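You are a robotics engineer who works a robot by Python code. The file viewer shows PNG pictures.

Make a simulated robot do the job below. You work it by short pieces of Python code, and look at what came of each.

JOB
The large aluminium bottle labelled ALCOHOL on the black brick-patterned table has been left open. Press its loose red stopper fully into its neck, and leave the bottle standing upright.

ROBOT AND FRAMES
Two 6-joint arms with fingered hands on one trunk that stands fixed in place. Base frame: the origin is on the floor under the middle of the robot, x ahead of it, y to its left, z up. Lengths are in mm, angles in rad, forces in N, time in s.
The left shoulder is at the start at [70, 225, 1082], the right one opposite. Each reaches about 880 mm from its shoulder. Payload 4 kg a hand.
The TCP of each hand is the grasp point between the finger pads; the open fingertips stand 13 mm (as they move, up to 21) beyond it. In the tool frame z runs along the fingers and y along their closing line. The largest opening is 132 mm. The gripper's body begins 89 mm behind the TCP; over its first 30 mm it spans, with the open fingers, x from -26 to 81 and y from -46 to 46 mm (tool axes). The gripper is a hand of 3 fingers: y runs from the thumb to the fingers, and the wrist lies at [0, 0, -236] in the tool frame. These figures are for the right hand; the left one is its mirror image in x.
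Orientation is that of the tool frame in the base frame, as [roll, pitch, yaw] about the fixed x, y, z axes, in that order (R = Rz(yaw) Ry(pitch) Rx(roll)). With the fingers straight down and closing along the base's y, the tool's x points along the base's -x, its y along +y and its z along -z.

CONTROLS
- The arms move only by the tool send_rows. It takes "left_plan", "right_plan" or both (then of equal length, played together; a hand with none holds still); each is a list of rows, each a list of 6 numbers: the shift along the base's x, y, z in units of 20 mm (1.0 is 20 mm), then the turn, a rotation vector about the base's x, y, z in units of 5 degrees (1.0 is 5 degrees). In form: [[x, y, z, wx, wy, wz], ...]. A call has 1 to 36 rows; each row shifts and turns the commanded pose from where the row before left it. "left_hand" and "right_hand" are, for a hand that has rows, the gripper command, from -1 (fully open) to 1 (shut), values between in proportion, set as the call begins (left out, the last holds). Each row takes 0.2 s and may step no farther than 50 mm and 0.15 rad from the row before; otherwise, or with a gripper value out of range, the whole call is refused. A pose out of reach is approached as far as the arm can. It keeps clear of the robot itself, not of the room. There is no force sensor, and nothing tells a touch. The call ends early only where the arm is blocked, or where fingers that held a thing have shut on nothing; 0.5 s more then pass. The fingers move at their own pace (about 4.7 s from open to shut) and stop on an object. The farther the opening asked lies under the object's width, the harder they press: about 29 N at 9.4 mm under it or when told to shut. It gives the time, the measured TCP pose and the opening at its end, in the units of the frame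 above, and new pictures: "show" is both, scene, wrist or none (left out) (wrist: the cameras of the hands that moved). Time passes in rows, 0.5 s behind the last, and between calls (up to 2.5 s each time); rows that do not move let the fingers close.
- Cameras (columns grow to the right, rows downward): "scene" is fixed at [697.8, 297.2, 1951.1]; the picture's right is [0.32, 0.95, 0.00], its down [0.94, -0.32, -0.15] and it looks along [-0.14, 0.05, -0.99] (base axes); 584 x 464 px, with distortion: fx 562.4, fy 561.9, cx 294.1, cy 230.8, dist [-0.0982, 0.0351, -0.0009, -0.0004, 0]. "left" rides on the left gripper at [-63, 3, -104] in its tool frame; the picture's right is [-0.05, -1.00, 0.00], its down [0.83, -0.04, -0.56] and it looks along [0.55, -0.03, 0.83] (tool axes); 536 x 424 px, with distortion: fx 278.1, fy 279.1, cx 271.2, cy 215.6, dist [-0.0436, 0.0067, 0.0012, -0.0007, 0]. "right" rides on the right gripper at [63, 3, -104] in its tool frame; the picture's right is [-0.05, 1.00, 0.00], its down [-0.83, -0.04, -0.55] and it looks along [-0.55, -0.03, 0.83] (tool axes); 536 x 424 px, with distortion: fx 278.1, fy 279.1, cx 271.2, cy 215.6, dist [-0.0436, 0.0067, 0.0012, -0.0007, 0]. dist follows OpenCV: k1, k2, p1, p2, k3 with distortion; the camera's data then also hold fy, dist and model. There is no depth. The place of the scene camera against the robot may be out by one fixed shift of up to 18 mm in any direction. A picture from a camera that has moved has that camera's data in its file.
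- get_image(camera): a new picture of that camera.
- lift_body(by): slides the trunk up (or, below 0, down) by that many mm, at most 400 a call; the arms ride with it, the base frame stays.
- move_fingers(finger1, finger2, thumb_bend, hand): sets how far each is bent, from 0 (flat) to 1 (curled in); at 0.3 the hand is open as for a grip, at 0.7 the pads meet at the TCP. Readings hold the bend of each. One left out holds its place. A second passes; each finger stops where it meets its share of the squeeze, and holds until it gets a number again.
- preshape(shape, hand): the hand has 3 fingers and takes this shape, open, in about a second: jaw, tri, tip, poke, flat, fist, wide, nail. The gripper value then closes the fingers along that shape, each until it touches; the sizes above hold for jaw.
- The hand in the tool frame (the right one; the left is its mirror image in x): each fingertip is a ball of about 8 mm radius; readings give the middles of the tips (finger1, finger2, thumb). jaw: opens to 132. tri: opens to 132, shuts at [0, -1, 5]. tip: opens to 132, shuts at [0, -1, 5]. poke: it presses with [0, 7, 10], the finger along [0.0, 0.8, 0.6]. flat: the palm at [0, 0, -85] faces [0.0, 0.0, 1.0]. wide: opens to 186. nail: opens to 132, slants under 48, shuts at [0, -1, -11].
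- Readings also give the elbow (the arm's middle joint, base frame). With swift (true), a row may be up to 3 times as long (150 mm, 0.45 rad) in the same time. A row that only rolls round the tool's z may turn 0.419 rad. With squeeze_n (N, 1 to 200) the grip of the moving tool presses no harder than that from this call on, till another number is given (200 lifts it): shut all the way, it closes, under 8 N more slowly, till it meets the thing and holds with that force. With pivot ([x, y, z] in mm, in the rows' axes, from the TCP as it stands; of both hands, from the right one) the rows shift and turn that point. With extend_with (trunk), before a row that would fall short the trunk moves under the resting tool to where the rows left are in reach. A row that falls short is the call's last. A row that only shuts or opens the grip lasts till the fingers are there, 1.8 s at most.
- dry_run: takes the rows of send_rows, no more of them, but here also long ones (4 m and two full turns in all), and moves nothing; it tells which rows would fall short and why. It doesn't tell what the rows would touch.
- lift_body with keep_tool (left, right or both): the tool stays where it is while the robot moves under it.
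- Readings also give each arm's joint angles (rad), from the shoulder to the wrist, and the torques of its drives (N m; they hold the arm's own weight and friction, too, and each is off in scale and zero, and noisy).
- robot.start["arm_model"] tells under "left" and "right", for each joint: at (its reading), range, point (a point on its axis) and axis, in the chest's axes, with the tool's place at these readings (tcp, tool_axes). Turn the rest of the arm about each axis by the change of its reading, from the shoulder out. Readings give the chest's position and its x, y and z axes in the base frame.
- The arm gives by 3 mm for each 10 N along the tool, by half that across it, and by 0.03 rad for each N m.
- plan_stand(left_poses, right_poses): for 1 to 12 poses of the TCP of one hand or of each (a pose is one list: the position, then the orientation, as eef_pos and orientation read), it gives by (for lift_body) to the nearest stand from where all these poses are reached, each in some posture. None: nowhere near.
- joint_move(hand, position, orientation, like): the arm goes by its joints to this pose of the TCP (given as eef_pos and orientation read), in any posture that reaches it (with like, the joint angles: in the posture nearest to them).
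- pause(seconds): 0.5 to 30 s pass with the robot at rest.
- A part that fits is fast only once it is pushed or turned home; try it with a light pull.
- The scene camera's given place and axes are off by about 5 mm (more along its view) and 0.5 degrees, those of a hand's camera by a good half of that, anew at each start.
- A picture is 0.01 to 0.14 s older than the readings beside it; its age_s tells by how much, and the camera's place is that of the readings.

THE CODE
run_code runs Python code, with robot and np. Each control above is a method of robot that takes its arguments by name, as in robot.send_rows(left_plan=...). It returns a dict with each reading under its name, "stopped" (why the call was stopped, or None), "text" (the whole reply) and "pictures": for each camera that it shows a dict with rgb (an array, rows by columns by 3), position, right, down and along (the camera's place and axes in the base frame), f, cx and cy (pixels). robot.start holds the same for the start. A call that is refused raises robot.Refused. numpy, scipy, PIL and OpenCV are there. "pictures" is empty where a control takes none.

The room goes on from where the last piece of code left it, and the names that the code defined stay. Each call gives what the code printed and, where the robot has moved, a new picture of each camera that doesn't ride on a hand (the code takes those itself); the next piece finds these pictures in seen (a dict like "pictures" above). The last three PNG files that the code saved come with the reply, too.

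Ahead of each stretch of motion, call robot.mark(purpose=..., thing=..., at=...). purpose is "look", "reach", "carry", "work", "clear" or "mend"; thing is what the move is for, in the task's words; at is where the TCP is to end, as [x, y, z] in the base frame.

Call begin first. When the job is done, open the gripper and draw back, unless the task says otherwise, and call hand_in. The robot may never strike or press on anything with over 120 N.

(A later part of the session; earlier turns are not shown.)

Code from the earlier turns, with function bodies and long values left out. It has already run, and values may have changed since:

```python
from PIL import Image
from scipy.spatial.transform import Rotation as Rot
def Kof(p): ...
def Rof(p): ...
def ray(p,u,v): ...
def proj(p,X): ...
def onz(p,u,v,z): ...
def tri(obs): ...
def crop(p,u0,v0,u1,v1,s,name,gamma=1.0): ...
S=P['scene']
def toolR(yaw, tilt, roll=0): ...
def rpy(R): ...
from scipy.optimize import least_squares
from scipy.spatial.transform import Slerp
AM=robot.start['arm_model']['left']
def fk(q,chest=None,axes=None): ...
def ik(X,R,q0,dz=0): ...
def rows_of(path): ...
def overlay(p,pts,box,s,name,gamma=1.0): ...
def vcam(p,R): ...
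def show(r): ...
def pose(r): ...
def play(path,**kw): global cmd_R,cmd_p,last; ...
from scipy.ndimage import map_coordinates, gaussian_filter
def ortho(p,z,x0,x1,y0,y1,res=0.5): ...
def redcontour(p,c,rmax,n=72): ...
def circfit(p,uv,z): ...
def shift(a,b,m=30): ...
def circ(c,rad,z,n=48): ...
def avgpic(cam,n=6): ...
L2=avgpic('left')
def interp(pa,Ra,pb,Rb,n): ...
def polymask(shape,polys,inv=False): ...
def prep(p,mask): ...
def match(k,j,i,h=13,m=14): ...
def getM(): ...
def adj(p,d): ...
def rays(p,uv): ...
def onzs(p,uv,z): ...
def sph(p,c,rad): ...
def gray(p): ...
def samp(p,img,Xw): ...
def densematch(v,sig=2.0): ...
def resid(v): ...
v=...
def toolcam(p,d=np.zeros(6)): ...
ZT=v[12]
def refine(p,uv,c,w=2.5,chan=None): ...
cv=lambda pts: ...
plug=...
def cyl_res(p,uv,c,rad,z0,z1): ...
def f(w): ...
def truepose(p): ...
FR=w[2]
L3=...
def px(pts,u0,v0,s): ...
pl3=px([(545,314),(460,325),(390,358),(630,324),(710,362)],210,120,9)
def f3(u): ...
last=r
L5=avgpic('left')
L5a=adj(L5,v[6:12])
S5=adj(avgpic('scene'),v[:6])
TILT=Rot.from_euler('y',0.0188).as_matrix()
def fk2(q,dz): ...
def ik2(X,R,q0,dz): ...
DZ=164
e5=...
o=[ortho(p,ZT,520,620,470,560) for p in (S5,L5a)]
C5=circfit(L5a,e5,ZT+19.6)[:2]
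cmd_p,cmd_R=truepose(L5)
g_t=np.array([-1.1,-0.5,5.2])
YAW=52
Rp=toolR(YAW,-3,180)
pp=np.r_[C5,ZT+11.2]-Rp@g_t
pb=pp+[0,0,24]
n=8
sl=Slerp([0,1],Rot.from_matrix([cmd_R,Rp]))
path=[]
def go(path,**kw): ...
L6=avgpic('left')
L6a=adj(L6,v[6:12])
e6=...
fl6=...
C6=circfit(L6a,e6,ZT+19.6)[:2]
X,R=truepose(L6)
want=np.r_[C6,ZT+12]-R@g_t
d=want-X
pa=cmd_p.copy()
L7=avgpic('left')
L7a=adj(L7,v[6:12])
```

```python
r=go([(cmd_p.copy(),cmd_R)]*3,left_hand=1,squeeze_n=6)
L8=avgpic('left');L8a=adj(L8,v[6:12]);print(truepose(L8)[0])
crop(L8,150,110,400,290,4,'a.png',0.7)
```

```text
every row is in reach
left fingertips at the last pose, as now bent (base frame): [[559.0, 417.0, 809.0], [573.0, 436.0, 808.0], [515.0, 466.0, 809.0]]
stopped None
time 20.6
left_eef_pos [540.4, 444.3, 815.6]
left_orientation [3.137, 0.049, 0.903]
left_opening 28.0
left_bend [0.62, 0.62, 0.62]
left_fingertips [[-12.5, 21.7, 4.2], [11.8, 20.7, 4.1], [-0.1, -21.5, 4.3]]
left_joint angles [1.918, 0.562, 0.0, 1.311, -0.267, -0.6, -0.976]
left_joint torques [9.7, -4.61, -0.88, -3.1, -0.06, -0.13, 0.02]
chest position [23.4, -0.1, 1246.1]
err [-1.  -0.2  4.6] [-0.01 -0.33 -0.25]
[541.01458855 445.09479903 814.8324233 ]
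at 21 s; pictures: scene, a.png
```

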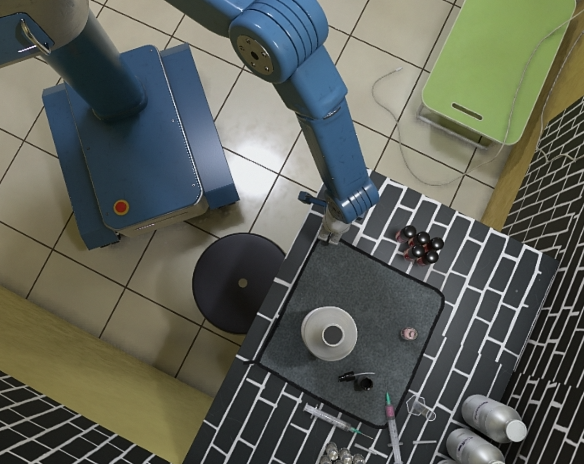

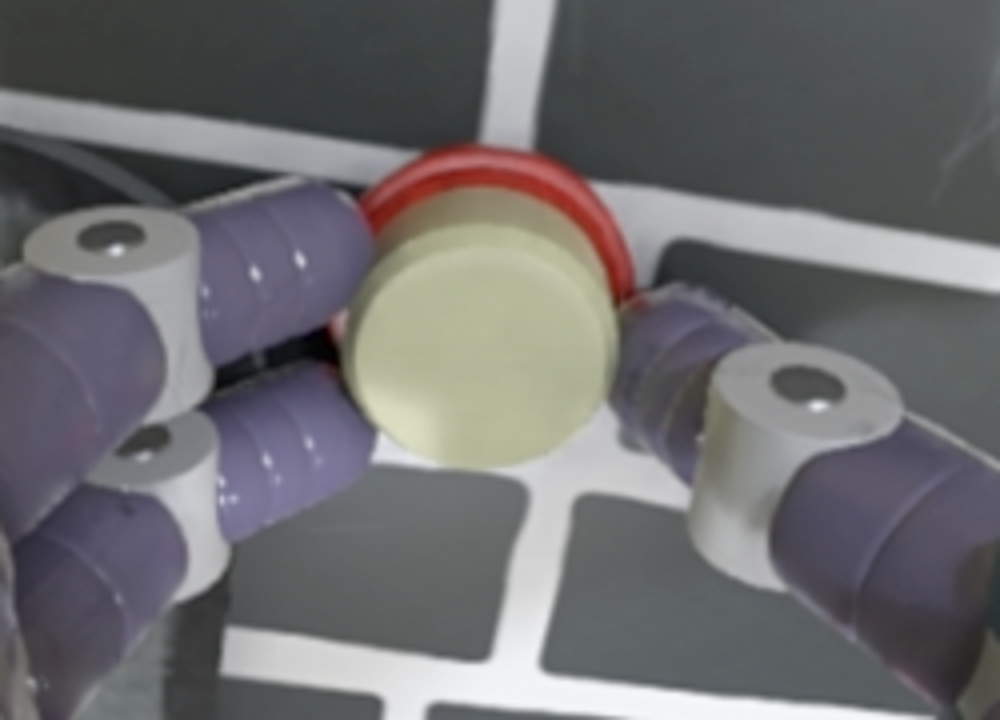

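```python
TC=toolcam(L8,v[6:12])
def onx(p,u,vv,x):
    o,d=ray(p,u,vv);return o+d*(x-o[0])/d[0]
print(onx(TC,177.5,169,-21),onx(TC,106,214,-22),onx(TC,351,205,-10),onx(TC,443,256,-12))
K0=np.array([410.4,503.6]);E1=np.array([.709,-.705]);E2=np.array([.705,.709])
def tc(p): return np.array([(p[:2]-K0)@E1,(p[:2]-K0)@E2])
X8,R8=truepose(L8)
ft=R8.T@(np.r_[C6+[1.8,0.6],ZT]-X8);ax_t=R8.T@np.array([0,0,-1.]);print(ft,ax_t)
stop_pts=(np.vstack([circ(C6+[1.8,0.6],19.2,ZT+.5),circ(C6+[1.8,0.6],19.2,ZT+3.5)])-X8)@R8
body=[([-13,22,5.2],8.2),([11,22,5.2],8.2),([-1,-22,4],9),([-21,40,-12],3),([-21,40,-3],1),([-23,57,-28],1),([-28,46,-85],1),([-28,-46,-85],1),([-45,0,-138],1),([-60,0,-236],1)]
cam_pts=np.array([[x,y,z] for y in (-12,18) for x,z in [(-72,-95),(-90,-118),(-53,-108),(-70,-135)]])
def clear(p,R):
    a=(p+stop_pts@R.T)[:,2].min()-ZT
    b=min((p+R@np.array(c))[2]-rr-ZT for c,rr in body)
    cs=p+cam_pts@R.T;c=min(max(x[2]-ZT,-tc(x)[1]) for x in cs)
    return a,b,c
OFF=np.array([-0.7,0,1.8])
pe=K0+108*E1+80*E2;n=20;path=[];q=np.array(last['left_joint angles'])
for i in range(1,n+1):
    s=i/n;t=-3+81*np.interp(s,[0,.1,.55,1],[0,.02,.4,1]);R=toolR(YAW+3*s,t,180)
    p=np.r_[X8[:2]+(pe-X8[:2])*np.interp(s,[0,.1,.8,1],[0,.02,.95,1]),820.]
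    a,b,c=clear(p,R);p[2]+=min(7,4*i)-min(a,b)
    qn,e=ik2(p,R,q,DZ);print(round(t),p.round(1),np.round(clear(p,R),1),qn.round(2),round(e,1),np.abs(qn-q).max().round(2));q=qn
    path.append((p-OFF,R))
print(robot.dry_run(left_plan=rows_of([(cmd_p,cmd_R)]+path))['text'])
```

```text
[-21.          35.65647271 -10.83895002] [-22.          46.01673574 -43.18691298] [-10.         -30.87157086 -13.26153051] [-12.         -51.31775602 -43.95072297]
[-1.02032223  0.69775888 18.20488269] [ 0.0489076  -0.00387906  0.99879577]
-2 [541.  445.5 818.6] [  4.    8.1 119.6] [ 1.93  0.56  0.    1.32 -0.29 -0.6  -0.94] 0.0 0.04
-1 [541.1 445.9 821.9] [  7.   11.5 121.9] [ 1.95  0.56  0.    1.34 -0.33 -0.58 -0.91] 0.0 0.04
2 [541.2 448.5 823.1] [  7.   12.5 118.7] [ 1.97  0.57  0.    1.41 -0.46 -0.51 -0.79] 0.0 0.13
5 [541.4 451.1 824.2] [  7.   12.9 115.2] [ 2.    0.57  0.    1.46 -0.62 -0.44 -0.63] 0.0 0.16
9 [541.5 453.7 825.2] [  7.   13.2 111.3] [ 2.02  0.57  0.    1.51 -0.82 -0.39 -0.43] 0.0 0.2
12 [541.7 456.3 826.2] [  7.   13.5 107. ] [ 2.03  0.57  0.    1.56 -1.07 -0.35 -0.19] 0.0 0.24
16 [541.8 458.9 827.1] [  7.   13.7 102.4] [ 2.04  0.56  0.    1.61 -1.34 -0.34  0.08] 0.0 0.27
19 [542.  461.5 827.9] [ 7.  13.9 97.4] [ 2.04  0.56  0.    1.64 -1.6  -0.35  0.35] 0.0 0.27
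23 [542.2 464.1 828.7] [ 7.  14.  92.1] [ 2.04  0.55  0.    1.68 -1.83 -0.39  0.59] 0.0 0.24
26 [542.3 466.6 829.3] [ 7.  14.  86.5] [ 2.03  0.54  0.    1.71 -2.02 -0.43  0.79] 0.0 0.2
29 [542.5 469.2 829.9] [ 7.  14.1 80.6] [ 2.02  0.53  0.    1.73 -2.16 -0.49  0.95] 0.0 0.16
35 [542.6 471.8 830.6] [ 7.  14.  70.8] [ 1.99  0.5   0.    1.77 -2.32 -0.59  1.13] 0.0 0.19
40 [542.8 474.4 831. ] [ 7.  13.7 60.4] [ 1.96  0.46  0.    1.79 -2.41 -0.7   1.27] 0.0 0.14
46 [542.9 477.  831.2] [ 7.  13.4 49.5] [ 1.91  0.42  0.    1.8  -2.47 -0.82  1.37] 0.0 0.11
51 [543.1 479.6 831.1] [ 7.  12.9 38.3] [ 1.86  0.38  0.    1.8  -2.49 -0.93  1.45] 0.0 0.11
56 [543.3 482.2 830.9] [ 7.  12.3 36. ] [ 1.8   0.35  0.    1.78 -2.5  -1.03  1.51] 0.0 0.11
62 [543.3 482.7 830.3] [ 7.  11.5 34.3] [ 1.74  0.3   0.    1.75 -2.48 -1.14  1.56] 0.0 0.1
67 [543.3 483.2 829.6] [ 7.  10.7 31.6] [ 1.67  0.26  0.    1.71 -2.46 -1.23  1.59] 0.0 0.1
73 [543.3 483.7 828.6] [ 7.   9.7 27.9] [ 1.6   0.23  0.    1.66 -2.43 -1.32  1.62] 0.0 0.09
78 [543.4 484.2 827.4] [ 7.   8.7 23.2] [ 1.53  0.2   0.    1.59 -2.4  -1.41  1.63] 0.0 0.08
every row is in reach
left fingertips at the last pose, as now bent (base frame): [[563.0, 475.0, 815.0], [565.0, 479.0, 839.0], [529.0, 501.0, 827.0]]
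at 21 s; pictures: scene
```

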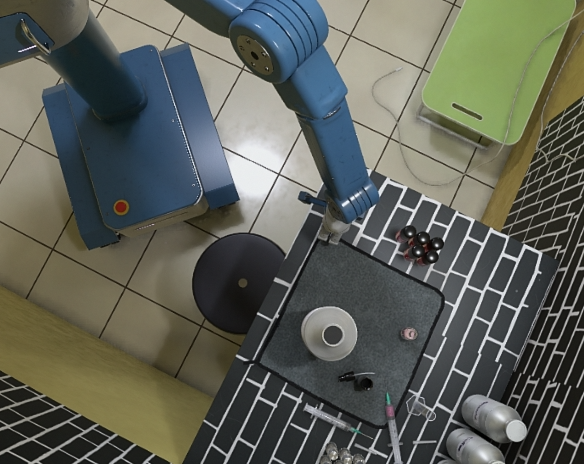

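```python
robot.mark(purpose='mend',thing='red stopper',at=[543,484,821])
r=go(path)
L9=avgpic('left');L9a=adj(L9,v[6:12]);print(truepose(L9)[0],clear(*truepose(L9)),clear(*pose(r)),fk2(r['left_joint angles'],DZ)[0])
crop(L9,150,110,400,290,4,'a.png',0.7)
Image.fromarray(L9['rgb'][::-1,::-1]).resize((1072,848),Image.BICUBIC).save('b.png')
```

```text
every row is in reach
left fingertips at the last pose, as now bent (base frame): [[563.0, 475.0, 815.0], [565.0, 479.0, 839.0], [529.0, 501.0, 827.0]]
stopped None
time 25.7
left_eef_pos [543.3, 485.5, 827.6]
left_orientation [-3.135, -1.37, 0.95]
left_opening 24.4
left_bend [0.62, 0.63, 0.63]
left_fingertips [[-12.2, 21.8, 6.0], [11.6, 19.3, 4.0], [0.1, -19.8, 4.6]]
left_joint angles [1.52, 0.206, 0.0, 1.583, -2.403, -1.421, 1.637]
left_joint torques [10.6, -1.68, -0.96, -0.86, 0.0, -1.11, 0.09]
chest position [23.9, 0.3, 1246.0]
err [-0.8  1.3  2. ] [ 0.45 -0.22 -0.2 ]
[542.92327743 484.448286   826.23500435] (np.float64(5.980003818252271), np.float64(7.5365525594882), np.float64(23.106300992841796)) (np.float64(7.364264121785254), np.float64(8.893079979857134), np.float64(22.055141648658992)) [542.65035774 485.72008613 826.98667914]
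at 26 s; pictures: scene, a.png, b.png
```

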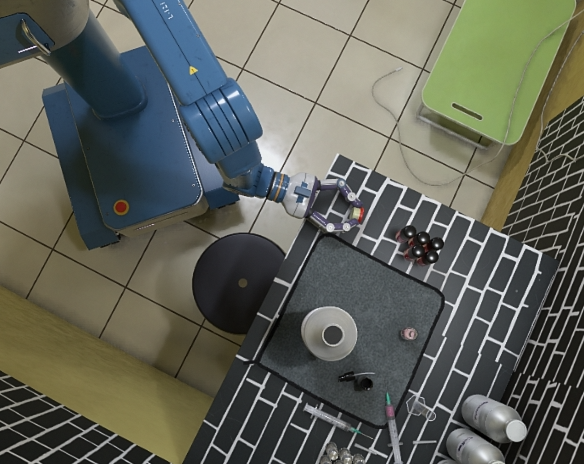

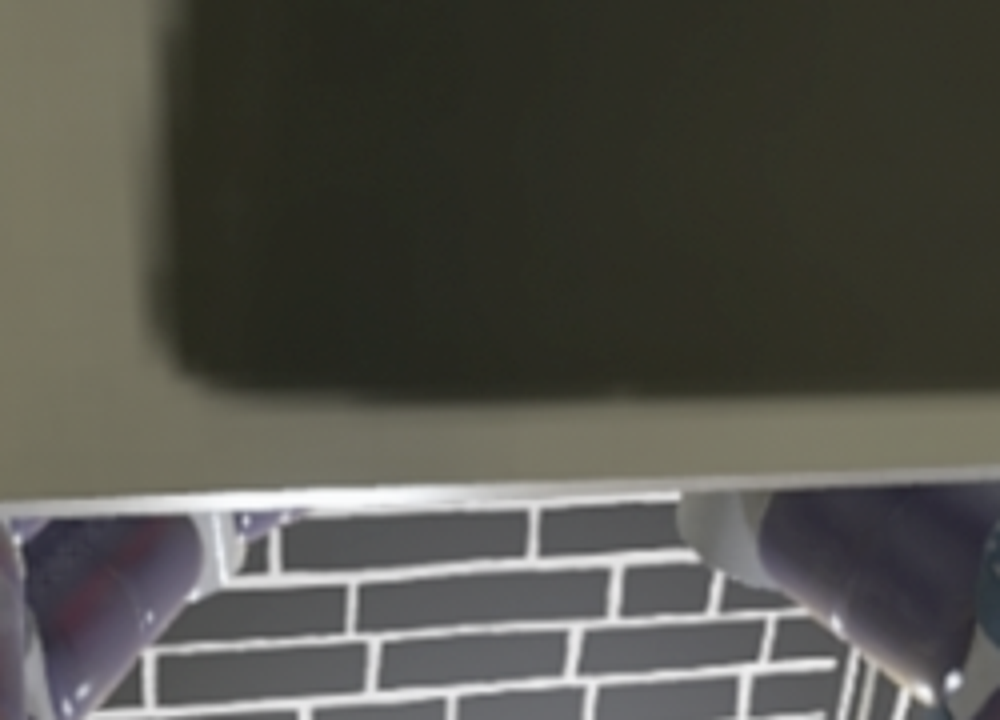

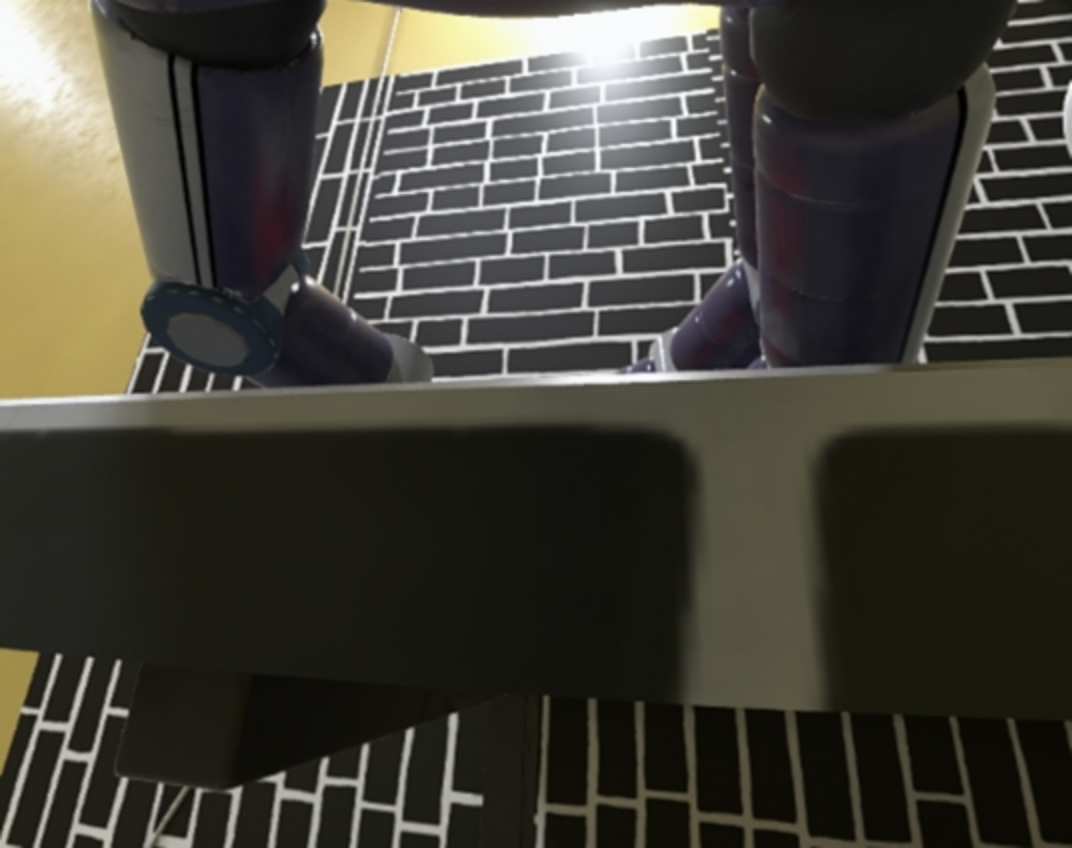

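```python
S9=adj(avgpic('scene',8),v[:6]);X,R=truepose(L9)
overlay(S9,[(X+stop_pts[::4]@R.T,'cyan')],(325,180,385,240),14,'a.png',0.7)
crop(S9,325,180,385,240,14,'b.png',0.7)
for u,vv in [(275,231.5),(400,226),(155,236)]:
    o,d=ray(L9a,u,vv);t=-tc(o)[1]/(d[:2]@E2);print(o+t*d)
```

```text
[497.22851083 417.26135383 800.2489185 ]
[483.25793879 431.15310741 800.11088188]
[508.5757675  405.97811553 800.26790794]
at 26 s; pictures: a.png, b.png
```

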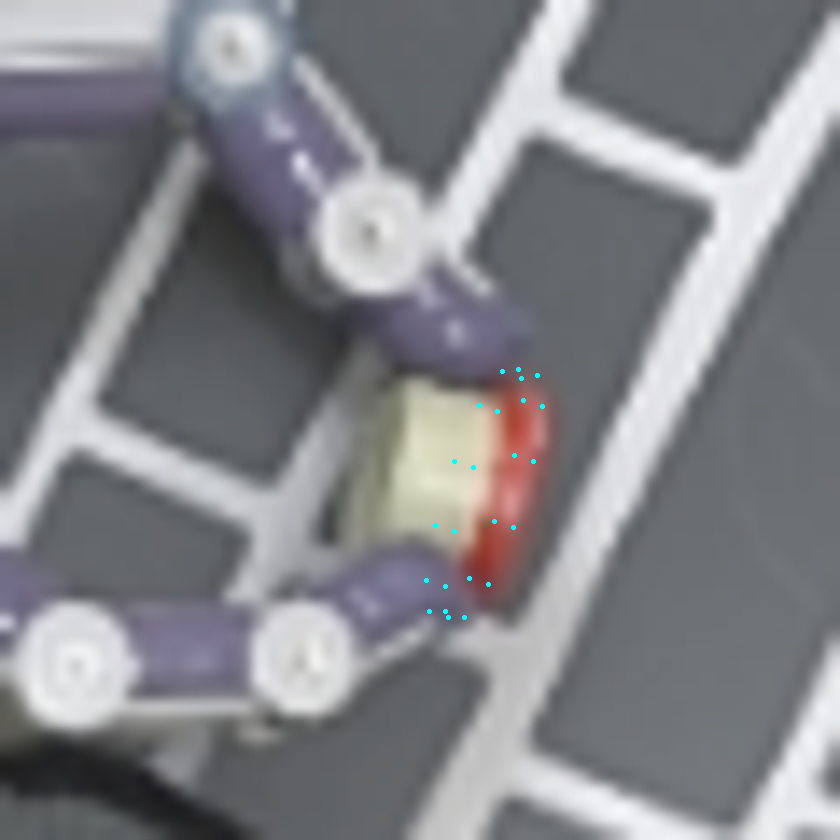

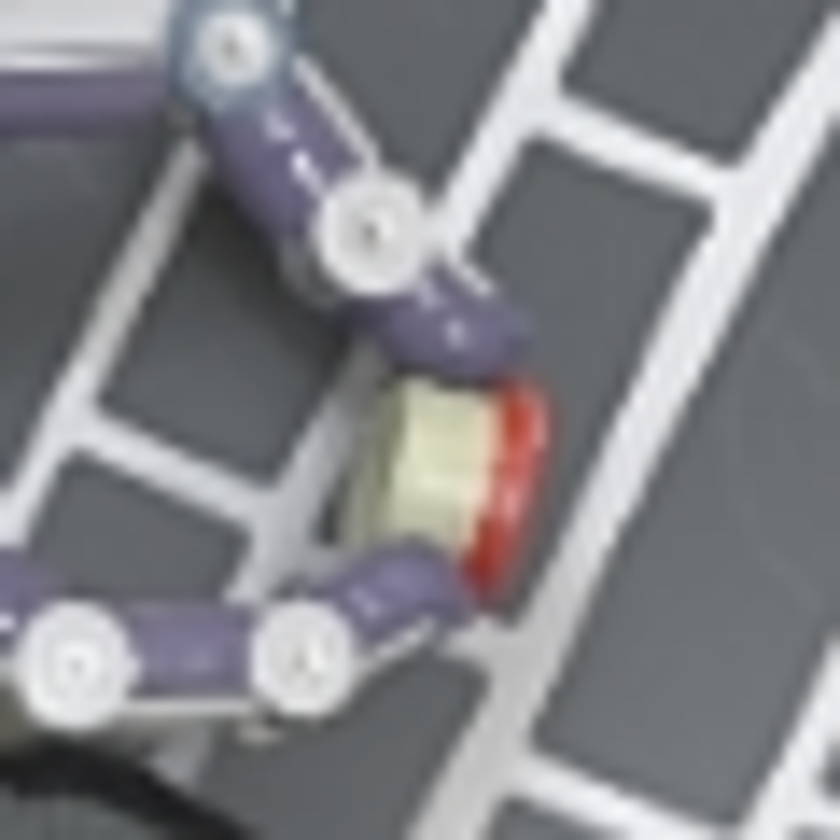

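```python
pa=cmd_p.copy()
r=play([(pa+[0,0,-3.5],cmd_R),(pa+[0,0,-5.5],cmd_R)])
r=play([(cmd_p.copy(),cmd_R)]*2,left_hand=0.33)
S10=adj(avgpic('scene',8),v[:6]);crop(S10,325,180,385,240,14,'b.png',0.7)
```

```text
stopped None
time 26.5
left_eef_pos [543.5, 486.2, 823.1]
left_orientation [-3.138, -1.374, 0.953]
left_opening 24.5
left_bend [0.62, 0.63, 0.63]
left_fingertips [[-12.2, 21.8, 6.0], [12.3, 20.2, 3.9], [0.1, -19.8, 4.6]]
left_joint angles [1.504, 0.204, 0.0, 1.564, -2.4, -1.419, 1.637]
left_joint torques [8.95, -1.51, -0.96, -0.42, -0.03, 0.32, 0.09]
chest position [23.1, -0.4, 1246.2]
err [-0.6  2.   3. ] [ 0.62 -0.38 -0.2 ]
stopped None
time 27.8
left_eef_pos [544.1, 485.7, 821.8]
left_orientation [-3.134, -1.37, 0.951]
left_opening 43.7
left_bend [0.56, 0.57, 0.57]
left_fingertips [[-11.5, 29.9, 6.6], [12.4, 30.2, 5.0], [-0.3, -31.5, 4.0]]
left_joint angles [1.503, 0.204, 0.0, 1.564, -2.402, -1.415, 1.635]
left_joint torques [11.02, -0.8, -0.94, -1.06, -0.03, -0.98, 0.05]
chest position [24.0, 0.2, 1245.5]
err [0.  1.5 1.7] [ 0.46 -0.21 -0.09]
at 28 s; pictures: scene, b.png
```

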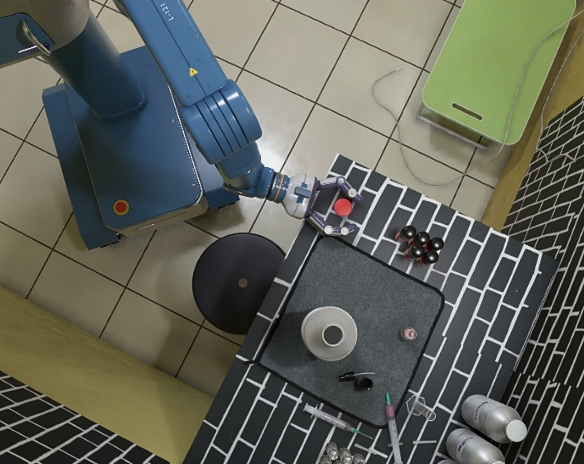

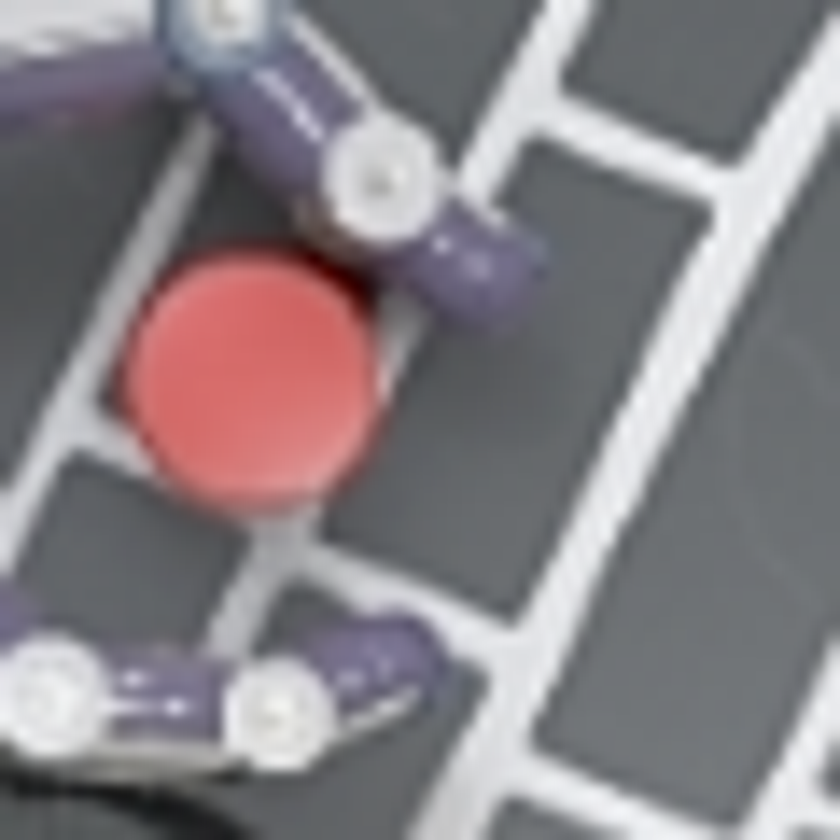

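```python
c10=circfit(S10,redcontour(S10,(342.5,206.8),15),ZT+18.5);print(c10,tc(c10))
Rp=toolR(50,2.5,180);pp=np.r_[c10[:2],ZT+8.8]-Rp@g_t;print(pp)
OFF=np.array([-0.7,0.7,2.3])
pa=cmd_p+OFF;pb=pp+[0,0,27];n=17;path=[];q=np.array(last['left_joint angles'])
for i in range(1,n+1):
    s=i/n;t=78-75.5*np.interp(s,[0,.06,.12,.5,1],[0,.01,.06,.6,1]);R=toolR(55-5*s,t,180)
    p=pa+(pb-pa)*np.interp(s,[0,.12,1],[0,0,1]);p[2]=np.interp(s,[0,.06,.12,.25,.5,1],[pa[2],pa[2]+9,pa[2]+20,pa[2]+28,pa[2]+28,pb[2]])
    qn,e=ik2(p,R,q,DZ);print(round(t),p.round(1),np.round(clear(p,R)[1:],1),qn.round(2),round(e,1),np.abs(qn-q).max().round(2));q=qn
    path.append((p-OFF,R))
robot.mark(purpose='reach',thing='red stopper',at=[float(x) for x in pp.round()])
r=go(path,left_hand=0.22)
L11=avgpic('left');L11a=adj(L11,v[6:12]);print(truepose(L11)[0],pb)
overlay(L11a,[(circ(c10[:2],FR,ZT+19.6,24),'cyan')],(215,100,335,220),9,'a.png',0.7)
```

```text
[524.4903249  471.3615514   37.27645665   0.22239496] [103.61814662  57.576619  ]
[525.43394291 471.70824965 810.74510363]
77 [543.4 484.9 831.2] [12.5 23.6] [ 1.55  0.21  0.    1.61 -2.41 -1.4   1.63] 0.0 0.05
74 [543.4 484.9 841.9] [23.1 26.6] [ 1.63  0.24  0.    1.69 -2.45 -1.35  1.62] 0.0 0.08
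67 [542.2 484.  845.8] [26.9 32.1] [ 1.72  0.29  0.    1.77 -2.48 -1.25  1.58] 0.0 0.1
61 [541.  483.2 849.5] [30.7 36.3] [ 1.81  0.34  0.    1.82 -2.52 -1.14  1.53] 0.0 0.11
55 [539.8 482.3 850.4] [31.8 49.6] [ 1.88  0.4   0.    1.85 -2.53 -1.02  1.46] 0.0 0.12
48 [538.6 481.4 850.4] [32.3 62.7] [ 1.95  0.46  0.    1.86 -2.52 -0.9   1.37] 0.0 0.13
42 [537.4 480.5 850.4] [32.9 75.7] [ 2.01  0.51  0.    1.86 -2.47 -0.77  1.25] 0.0 0.13
36 [536.2 479.6 850.4] [33.6 88.5] [ 2.06  0.57  0.    1.83 -2.36 -0.64  1.08] 0.0 0.17
31 [535.  478.8 849.6] [33.6 97.4] [ 2.09  0.6   0.    1.8  -2.23 -0.55  0.91] 0.0 0.17
27 [533.8 477.9 848.1] [ 32.6 102.7] [ 2.11  0.62  0.    1.78 -2.1  -0.49  0.77] 0.0 0.15
24 [532.6 477.  846.6] [ 31.7 107.8] [ 2.11  0.64  0.    1.74 -1.94 -0.44  0.58] 0.0 0.18
20 [531.4 476.1 845.2] [ 30.9 112.6] [ 2.12  0.65  0.    1.71 -1.73 -0.4   0.36] 0.0 0.22
17 [530.2 475.2 843.7] [ 30.1 117.3] [ 2.11  0.66  0.    1.67 -1.49 -0.39  0.11] 0.0 0.25
13 [529.  474.3 842.2] [ 29.3 121.6] [ 2.11  0.67  0.    1.62 -1.24 -0.39 -0.15] 0.0 0.26
10 [527.8 473.5 840.7] [ 28.5 125.7] [ 2.09  0.67  0.    1.57 -0.99 -0.42 -0.39] 0.0 0.25
6 [526.6 472.6 839.2] [ 27.8 129.4] [ 2.07  0.67  0.    1.52 -0.78 -0.46 -0.61] 0.0 0.21
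2 [525.4 471.7 837.7] [ 27.1 132.8] [ 2.05  0.66  0.    1.46 -0.61 -0.52 -0.78] 0.0 0.18
every row is in reach
left fingertips at the last pose, as now bent (base frame): [[541.0, 444.0, 831.0], [557.0, 463.0, 833.0], [502.0, 493.0, 833.0]]
stopped None
time 31.7
left_eef_pos [526.8, 472.1, 837.9]
left_orientation [3.14, -0.044, 0.879]
left_opening 51.2
left_bend [0.54, 0.55, 0.55]
left_fingertips [[-12.4, 34.9, 4.6], [12.3, 32.6, 4.6], [-0.3, -35.0, 3.5]]
left_joint angles [2.051, 0.668, 0.0, 1.457, -0.609, -0.522, -0.778]
left_joint torques [10.43, -5.71, -0.83, -3.1, -0.13, 0.03, 0.11]
chest position [24.0, -0.0, 1245.5]
err [0.7 1.1 2.5] [-0.04 -0.08  0.36]
[525.72285482 472.10805673 838.09933194] [525.43394291 471.70824965 837.74510363]
at 32 s; pictures: scene, a.png
```

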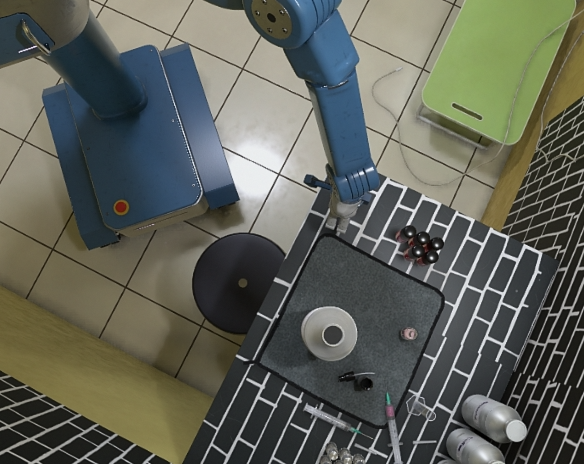

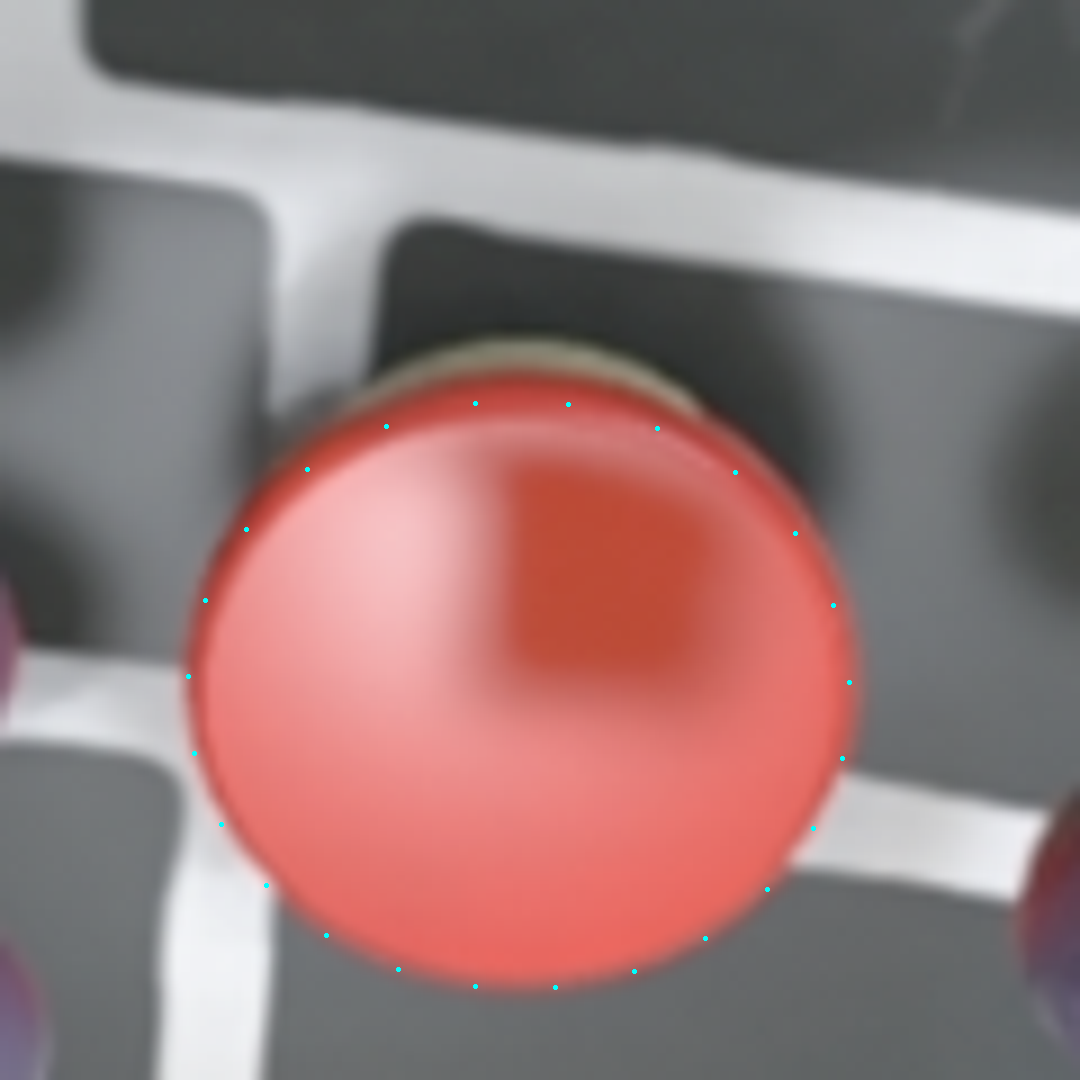

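```python
pa=cmd_p.copy();d=np.array([-0.5,-0.3,-27.5])
r=go([(pa+d*s,cmd_R) for s in (.4,.75,.95,1)])
L12=avgpic('left');L12a=adj(L12,v[6:12]);print(truepose(L12)[0],pp,fk2(r['left_joint angles'],DZ)[0])
overlay(L12a,[(circ(c10[:2],FR,ZT+19.6,24),'cyan')],(150,110,400,290),4,'a.png',0.7)
```

```text
every row is in reach
left fingertips at the last pose, as now bent (base frame): [[544.0, 441.0, 804.0], [559.0, 460.0, 805.0], [499.0, 495.0, 806.0]]
stopped None
time 32.8
left_eef_pos [525.7, 472.2, 814.0]
left_orientation [3.138, -0.049, 0.872]
left_opening 51.3
left_bend [0.55, 0.55, 0.55]
left_fingertips [[-11.9, 33.3, 5.3], [12.3, 32.6, 4.6], [-0.3, -35.0, 3.5]]
left_joint angles [1.97, 0.641, 0.0, 1.417, -0.531, -0.473, -0.834]
left_joint torques [7.73, -3.92, -0.89, -0.73, -0.06, -0.4, 0.04]
chest position [23.5, -1.6, 1245.5]
err [0.1 1.5 6.1] [ 0.1  -0.36 -0.05]
[525.99906447 470.56475784 813.79817414] [525.43394291 471.70824965 810.74510363] [524.97192865 472.96089473 812.80919558]
at 33 s; pictures: scene, a.png
```

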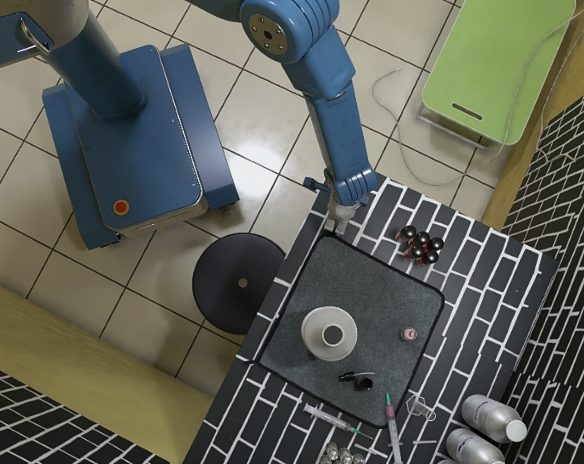

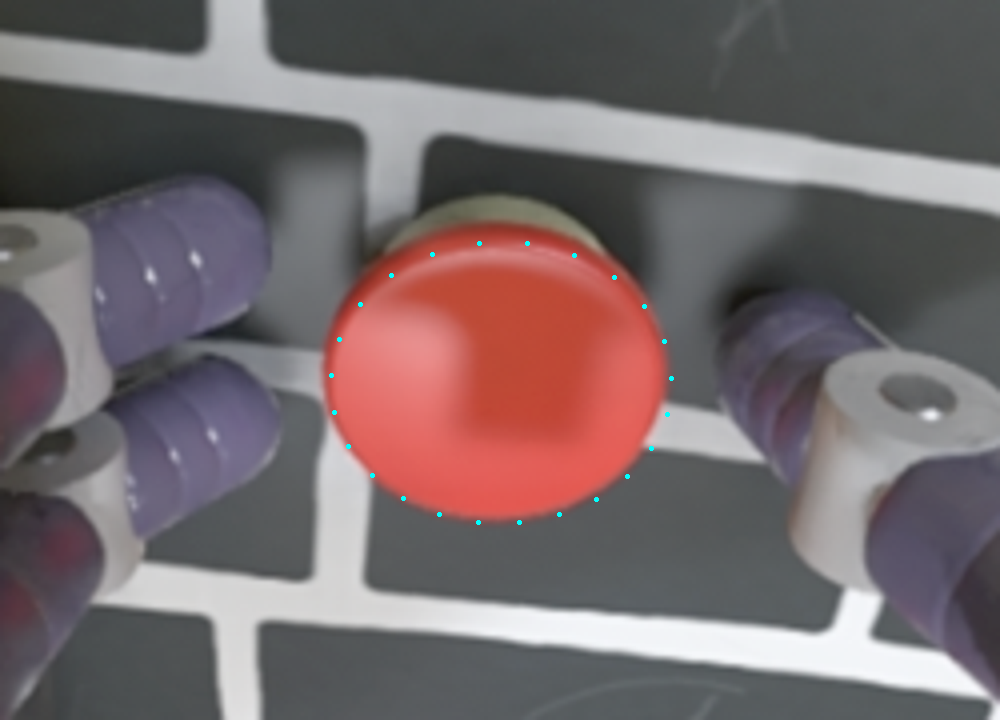

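```python
H=Rot.from_euler('z',50,degrees=True).as_matrix()
pn=cmd_p+H@np.array([-1.8,0.6,3.2])
r=go([(pn,cmd_R)]*4,left_hand=1,squeeze_n=5)
L13=avgpic('left');crop(L13,150,110,400,290,4,'a.png',0.7);print(truepose(L13)[0])
```

```text
every row is in reach
left fingertips at the last pose, as now bent (base frame): [[542.0, 441.0, 807.0], [557.0, 459.0, 809.0], [497.0, 494.0, 809.0]]
stopped None
time 34.0
left_eef_pos [524.0, 470.5, 815.2]
left_orientation [3.138, -0.045, 0.874]
left_opening 28.9
left_bend [0.6, 0.62, 0.62]
left_fingertips [[-12.5, 25.7, 4.9], [12.4, 22.1, 5.1], [0.4, -22.0, 4.6]]
left_joint angles [1.977, 0.644, 0.0, 1.429, -0.543, -0.473, -0.822]
left_joint torques [8.69, -4.91, -0.9, -2.81, -0.12, -0.16, 0.02]
chest position [23.8, -1.5, 1245.4]
err [-0.   0.8  4.1] [-0.07 -0.21  0.07]
[523.98104857 470.05498775 814.27927987]
at 34 s; pictures: scene, a.png
```

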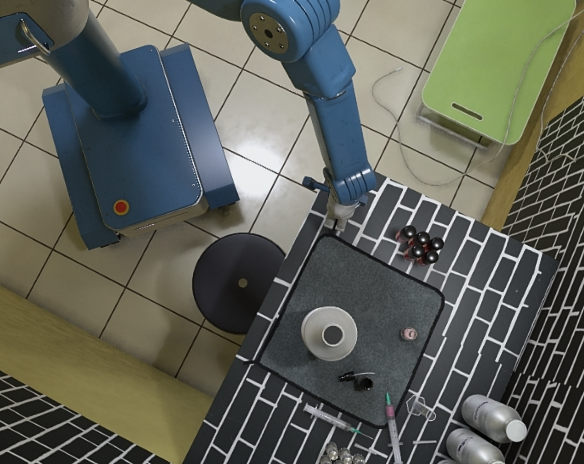

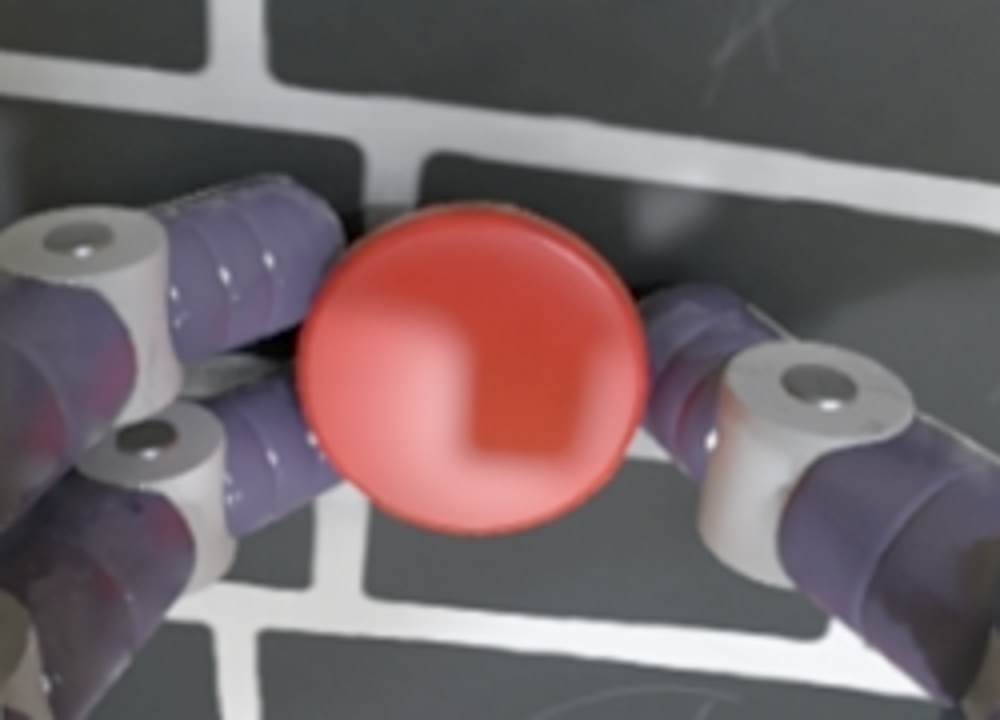

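```python
robot.mark(purpose='carry',thing='red stopper',at=[750,351,1085])
pa=cmd_p.copy()
r=go([(pa+[0,0,z],cmd_R) for z in (3,6,9)])
L14=avgpic('left',3);crop(L14,150,110,400,290,4,'a.png',0.7);print(truepose(L14)[0])
```

```text
every row is in reach
left fingertips at the last pose, as now bent (base frame): [[535.0, 446.0, 816.0], [549.0, 466.0, 818.0], [506.0, 486.0, 818.0]]
stopped None
time 35.8
left_eef_pos [522.8, 472.1, 821.8]
left_orientation [3.139, -0.047, 0.873]
left_opening 27.3
left_bend [0.63, 0.63, 0.62]
left_fingertips [[-11.3, 20.5, 5.2], [11.7, 20.2, 5.4], [-0.1, -21.2, 3.6]]
left_joint angles [2.007, 0.654, 0.0, 1.447, -0.583, -0.485, -0.794]
left_joint torques [10.82, -5.86, -0.94, -3.25, -0.04, 0.06, 0.04]
chest position [24.3, -0.9, 1246.5]
err [-1.2  2.4  1.7] [ 0.05 -0.24  0.01]
[524.27591468 469.50565941 822.4469434 ]
at 36 s; pictures: scene, a.png
```

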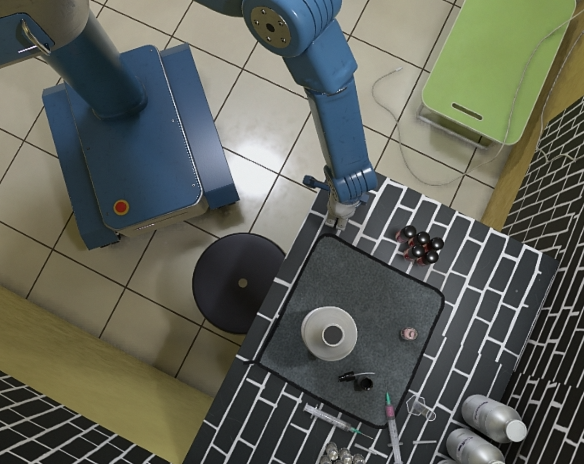

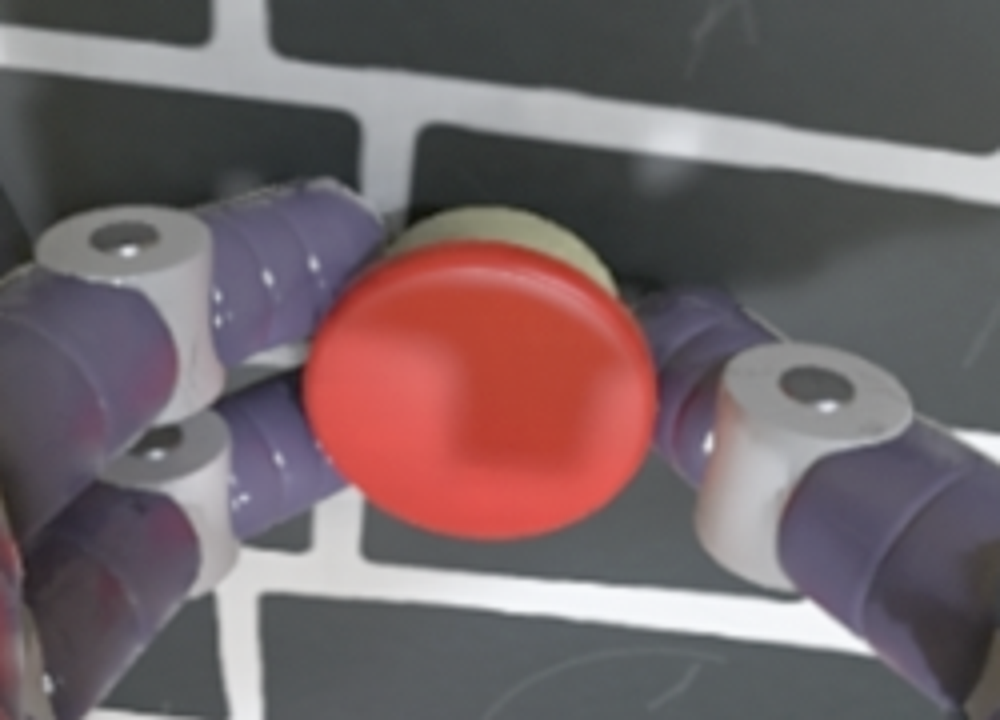

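```python
MP=np.array([0,0,-3.]);MS=np.array([1.,1.,3])
_res=resid
def resid2(u): return np.r_[_res(u),np.full(9,(u[12]-800.0)/1.0)]
for it in range(2):
    M=densematch(v);sol=least_squares(resid2,v,loss='soft_l1');v=sol.x
print(v[:13].round(2),np.std(sol.fun));ZT=v[12]
TC=toolcam(L8,v[6:12]);Sa=adj(S,v[:6])
from scipy.spatial import ConvexHull
def frame(n):
    n=n/np.linalg.norm(n);a=np.cross([0,1,0],n);a/=np.linalg.norm(a);return a,np.cross(n,a),n
def rings(c,n,prof,m=180):
    a,b,n=frame(np.array(n,float));t=np.linspace(0,2*np.pi,m,endpoint=False)[:,None]
    return np.vstack([c+n*h+rr*(np.cos(t)*a+np.sin(t)*b) for rr,h in prof])
def hulld(p,X,uv):
    e=ConvexHull(proj(p,X)).equations;return (uv@e[:,:2].T+e[:,2]).max(1)
def flprof(R,T=4.): return [(R-.8,0),(R,.8),(R,T-.8),(R-.8,T)]
def redc(p,c,rmax,n=48):
    a=p['rgb'].astype(float);m=(a[...,0]-(a[...,1]+a[...,2])/2)/(a.sum(2)+40)
    out=[]
    for t in np.linspace(0,2*np.pi,n,endpoint=False):
        rr=np.arange(0,rmax,.1);u=map_coordinates(m,[c[1]+rr*np.sin(t),c[0]+rr*np.cos(t)],order=1)
        j0=200+np.argmax(u[200:]<.1);hi=u[j0-45:j0].max();lo=u[j0+15:j0+30].mean();k=j0-45+u[j0-45:j0].argmax()
        j=k+np.argmax(u[k:]<(hi+lo)/2);out.append([c[0]+rr[j]*np.cos(t),c[1]+rr[j]*np.sin(t)])
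    return np.array(out)
for nm,p,c,pl in [('L2',L2,(282,154),plug[2:7]),('L3',L3,(270,199),pl3),('L11',L11,(273,175),px([(535,337),(460,347),(610,350)],215,100,9)),('L12',L12,(273,202),px([(502,195),(460,200),(545,202)],150,110,4))]:
    pa_=adj(p,v[6:12]);uv=redc(p,c,60)
    g=lambda u:np.r_[hulld(pa_,rings(u[:3],[0,0,-1],flprof(u[3],u[4])),uv),hulld(pa_,rings(u[:3],[0,0,-1],[(15.4,u[2]-ZT-3),(14,u[2]-ZT)]),pl)]
    s=least_squares(g,[*onz(pa_,*c,819),19,4],diff_step=1e-5,loss='soft_l1',f_scale=.3);print(nm,s.x.round(2),np.std(s.fun).round(2))
print([onz(Sa,332.8,334.5,z).round(1) for z in (1040,1060,1080)])
```

```text
[ -1.43   0.67  -8.61  -0.15   0.46  -0.22  -0.09   0.51  -4.71  -0.03   0.01   0.21 799.94] 0.2675434202215928
L2 [521.94 481.09 819.61  18.6    4.91] 0.33
L3 [523.36 480.67 819.99  18.63   4.8 ] 0.38
L11 [523.94 470.91 820.36  18.84   4.02] 0.34
L12 [524.51 470.21 820.2   18.71   4.31] 0.38
[array([ 751.3,  351.9, 1040. ]), array([ 750.2,  350.7, 1060. ]), array([ 749. ,  349.4, 1080. ])]
at 36 s; pictures: none, as the robot has not moved
```

```python
FLP=flprof(18.72,4.4);PLP=[(15.4,5),(15.4,17),(14,20)]
def plugedge(p,us,v0,v1):
    g=p['rgb'].astype(float)@[.3,.59,.11];out=[]
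    for u in us:
        vs=np.arange(v0,v1,.1);pr=map_coordinates(g,[vs,np.full(len(vs),u)],order=3);out.append([u,vs[np.gradient(pr).argmax()]])
    return np.array(out)
def fitstop(cam,p,c,pl,u0):
    uv=redc(p,c,62)
    def g(u):
        n=np.r_[u[3:5],u0[5]];o=[hulld(cam,rings(u[:3],n,FLP),uv)]
        if pl is not None: o.append(hulld(cam,rings(u[:3],n,PLP),pl))
        return np.concatenate(o)
    s=least_squares(g,u0[:5],loss='soft_l1',f_scale=.3,x_scale=[1,1,1,.03,.03]);n=np.r_[s.x[3:5],u0[5]];n/=np.linalg.norm(n)
    return s.x[:3],n,np.std(s.fun)
pl14=plugedge(L14,np.arange(258,294,4),158,175)
top_t,n_t,e=fitstop(TC,L14,(270,207),pl14,[0,0,-8,0,0,1]);end_t=top_t+20*n_t
print(top_t.round(2),np.degrees(n_t[:2]).round(1),end_t.round(2),e)
T=dict(TC);T['rgb']=L14['rgb'];overlay(T,[(rings(top_t,n_t,FLP[::3],30),'cyan'),(rings(top_t,n_t,PLP[1:],30),'yellow')],(205,140,335,260),8,'a.png',0.7)
q=np.array(last['left_joint angles'])
for dz in (164,225):
  for z in (1060,1080,1100,1120):
    for t in (9,11,13):
        R=toolR(11,t,180);p=np.array([750,350.7,z])-R@end_t
        q,e=ik2(p,R,[2,.2,0,.8,-.1,-1,-1.5],dz);pts=fk2(q,dz)[2];print(dz,z,t,np.linalg.norm(pts[5]-pts[1]).round(1),q.round(2))
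```

```text
[ -0.76   0.9  -10.48] [-4.7 -4.5] [-2.41 -0.67  9.39] 0.34341276366806545
164 1060 9 635.8 [ 1.93  0.19  0.    0.48 -0.07 -1.26 -1.55]
164 1060 11 627.2 [ 2.    0.2   0.    0.63 -0.09 -1.15 -1.54]
164 1060 13 618.7 [ 2.05  0.2   0.    0.74 -0.1  -1.06 -1.53]
164 1080 9 637.9 [ 1.93  0.19  0.    0.43 -0.07 -1.32 -1.55]
164 1080 11 629.4 [ 2.02  0.19  0.    0.6  -0.09 -1.2  -1.54]
164 1080 13 620.8 [ 2.07  0.2   0.    0.71 -0.1  -1.11 -1.53]
164 1100 9 640.7 [ 1.92  0.19  0.    0.35 -0.06 -1.39 -1.56]
164 1100 11 632.1 [ 2.03  0.19  0.    0.55 -0.09 -1.26 -1.54]
164 1100 13 623.6 [ 2.09  0.2   0.    0.68 -0.1  -1.16 -1.53]
164 1120 9 642.8 [ 1.87  0.19  0.    0.19 -0.05 -1.5  -1.56]
164 1120 11 635.5 [ 2.02  0.19  0.    0.49 -0.08 -1.32 -1.55]
164 1120 13 626.9 [ 2.1   0.19  0.    0.63 -0.1  -1.21 -1.53]
225 1060 9 631.9 [ 1.87  0.2   0.    0.56 -0.06 -1.13 -1.55]
225 1060 11 623.5 [ 1.93  0.2   0.    0.68 -0.08 -1.03 -1.54]
225 1060 13 615.1 [ 1.97  0.2   0.    0.78 -0.09 -0.94 -1.53]
225 1080 9 632.2 [ 1.9   0.2   0.    0.55 -0.06 -1.16 -1.55]
225 1080 11 623.7 [ 1.96  0.2   0.    0.68 -0.08 -1.07 -1.54]
225 1080 13 615.2 [ 2.01  0.2   0.    0.77 -0.1  -0.98 -1.53]
225 1100 9 633.1 [ 1.92  0.19  0.    0.54 -0.07 -1.2  -1.55]
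225 1100 11 624.5 [ 1.98  0.2   0.    0.67 -0.09 -1.1  -1.54]
225 1100 13 616.0 [ 2.03  0.2   0.    0.77 -0.1  -1.02 -1.53]
225 1120 9 634.6 [ 1.94  0.19  0.    0.51 -0.07 -1.25 -1.55]
225 1120 11 626.0 [ 2.01  0.2   0.    0.65 -0.09 -1.14 -1.54]
225 1120 13 617.5 [ 2.06  0.2   0.    0.75 -0.1  -1.06 -1.53]
at 36 s; pictures: a.png
```

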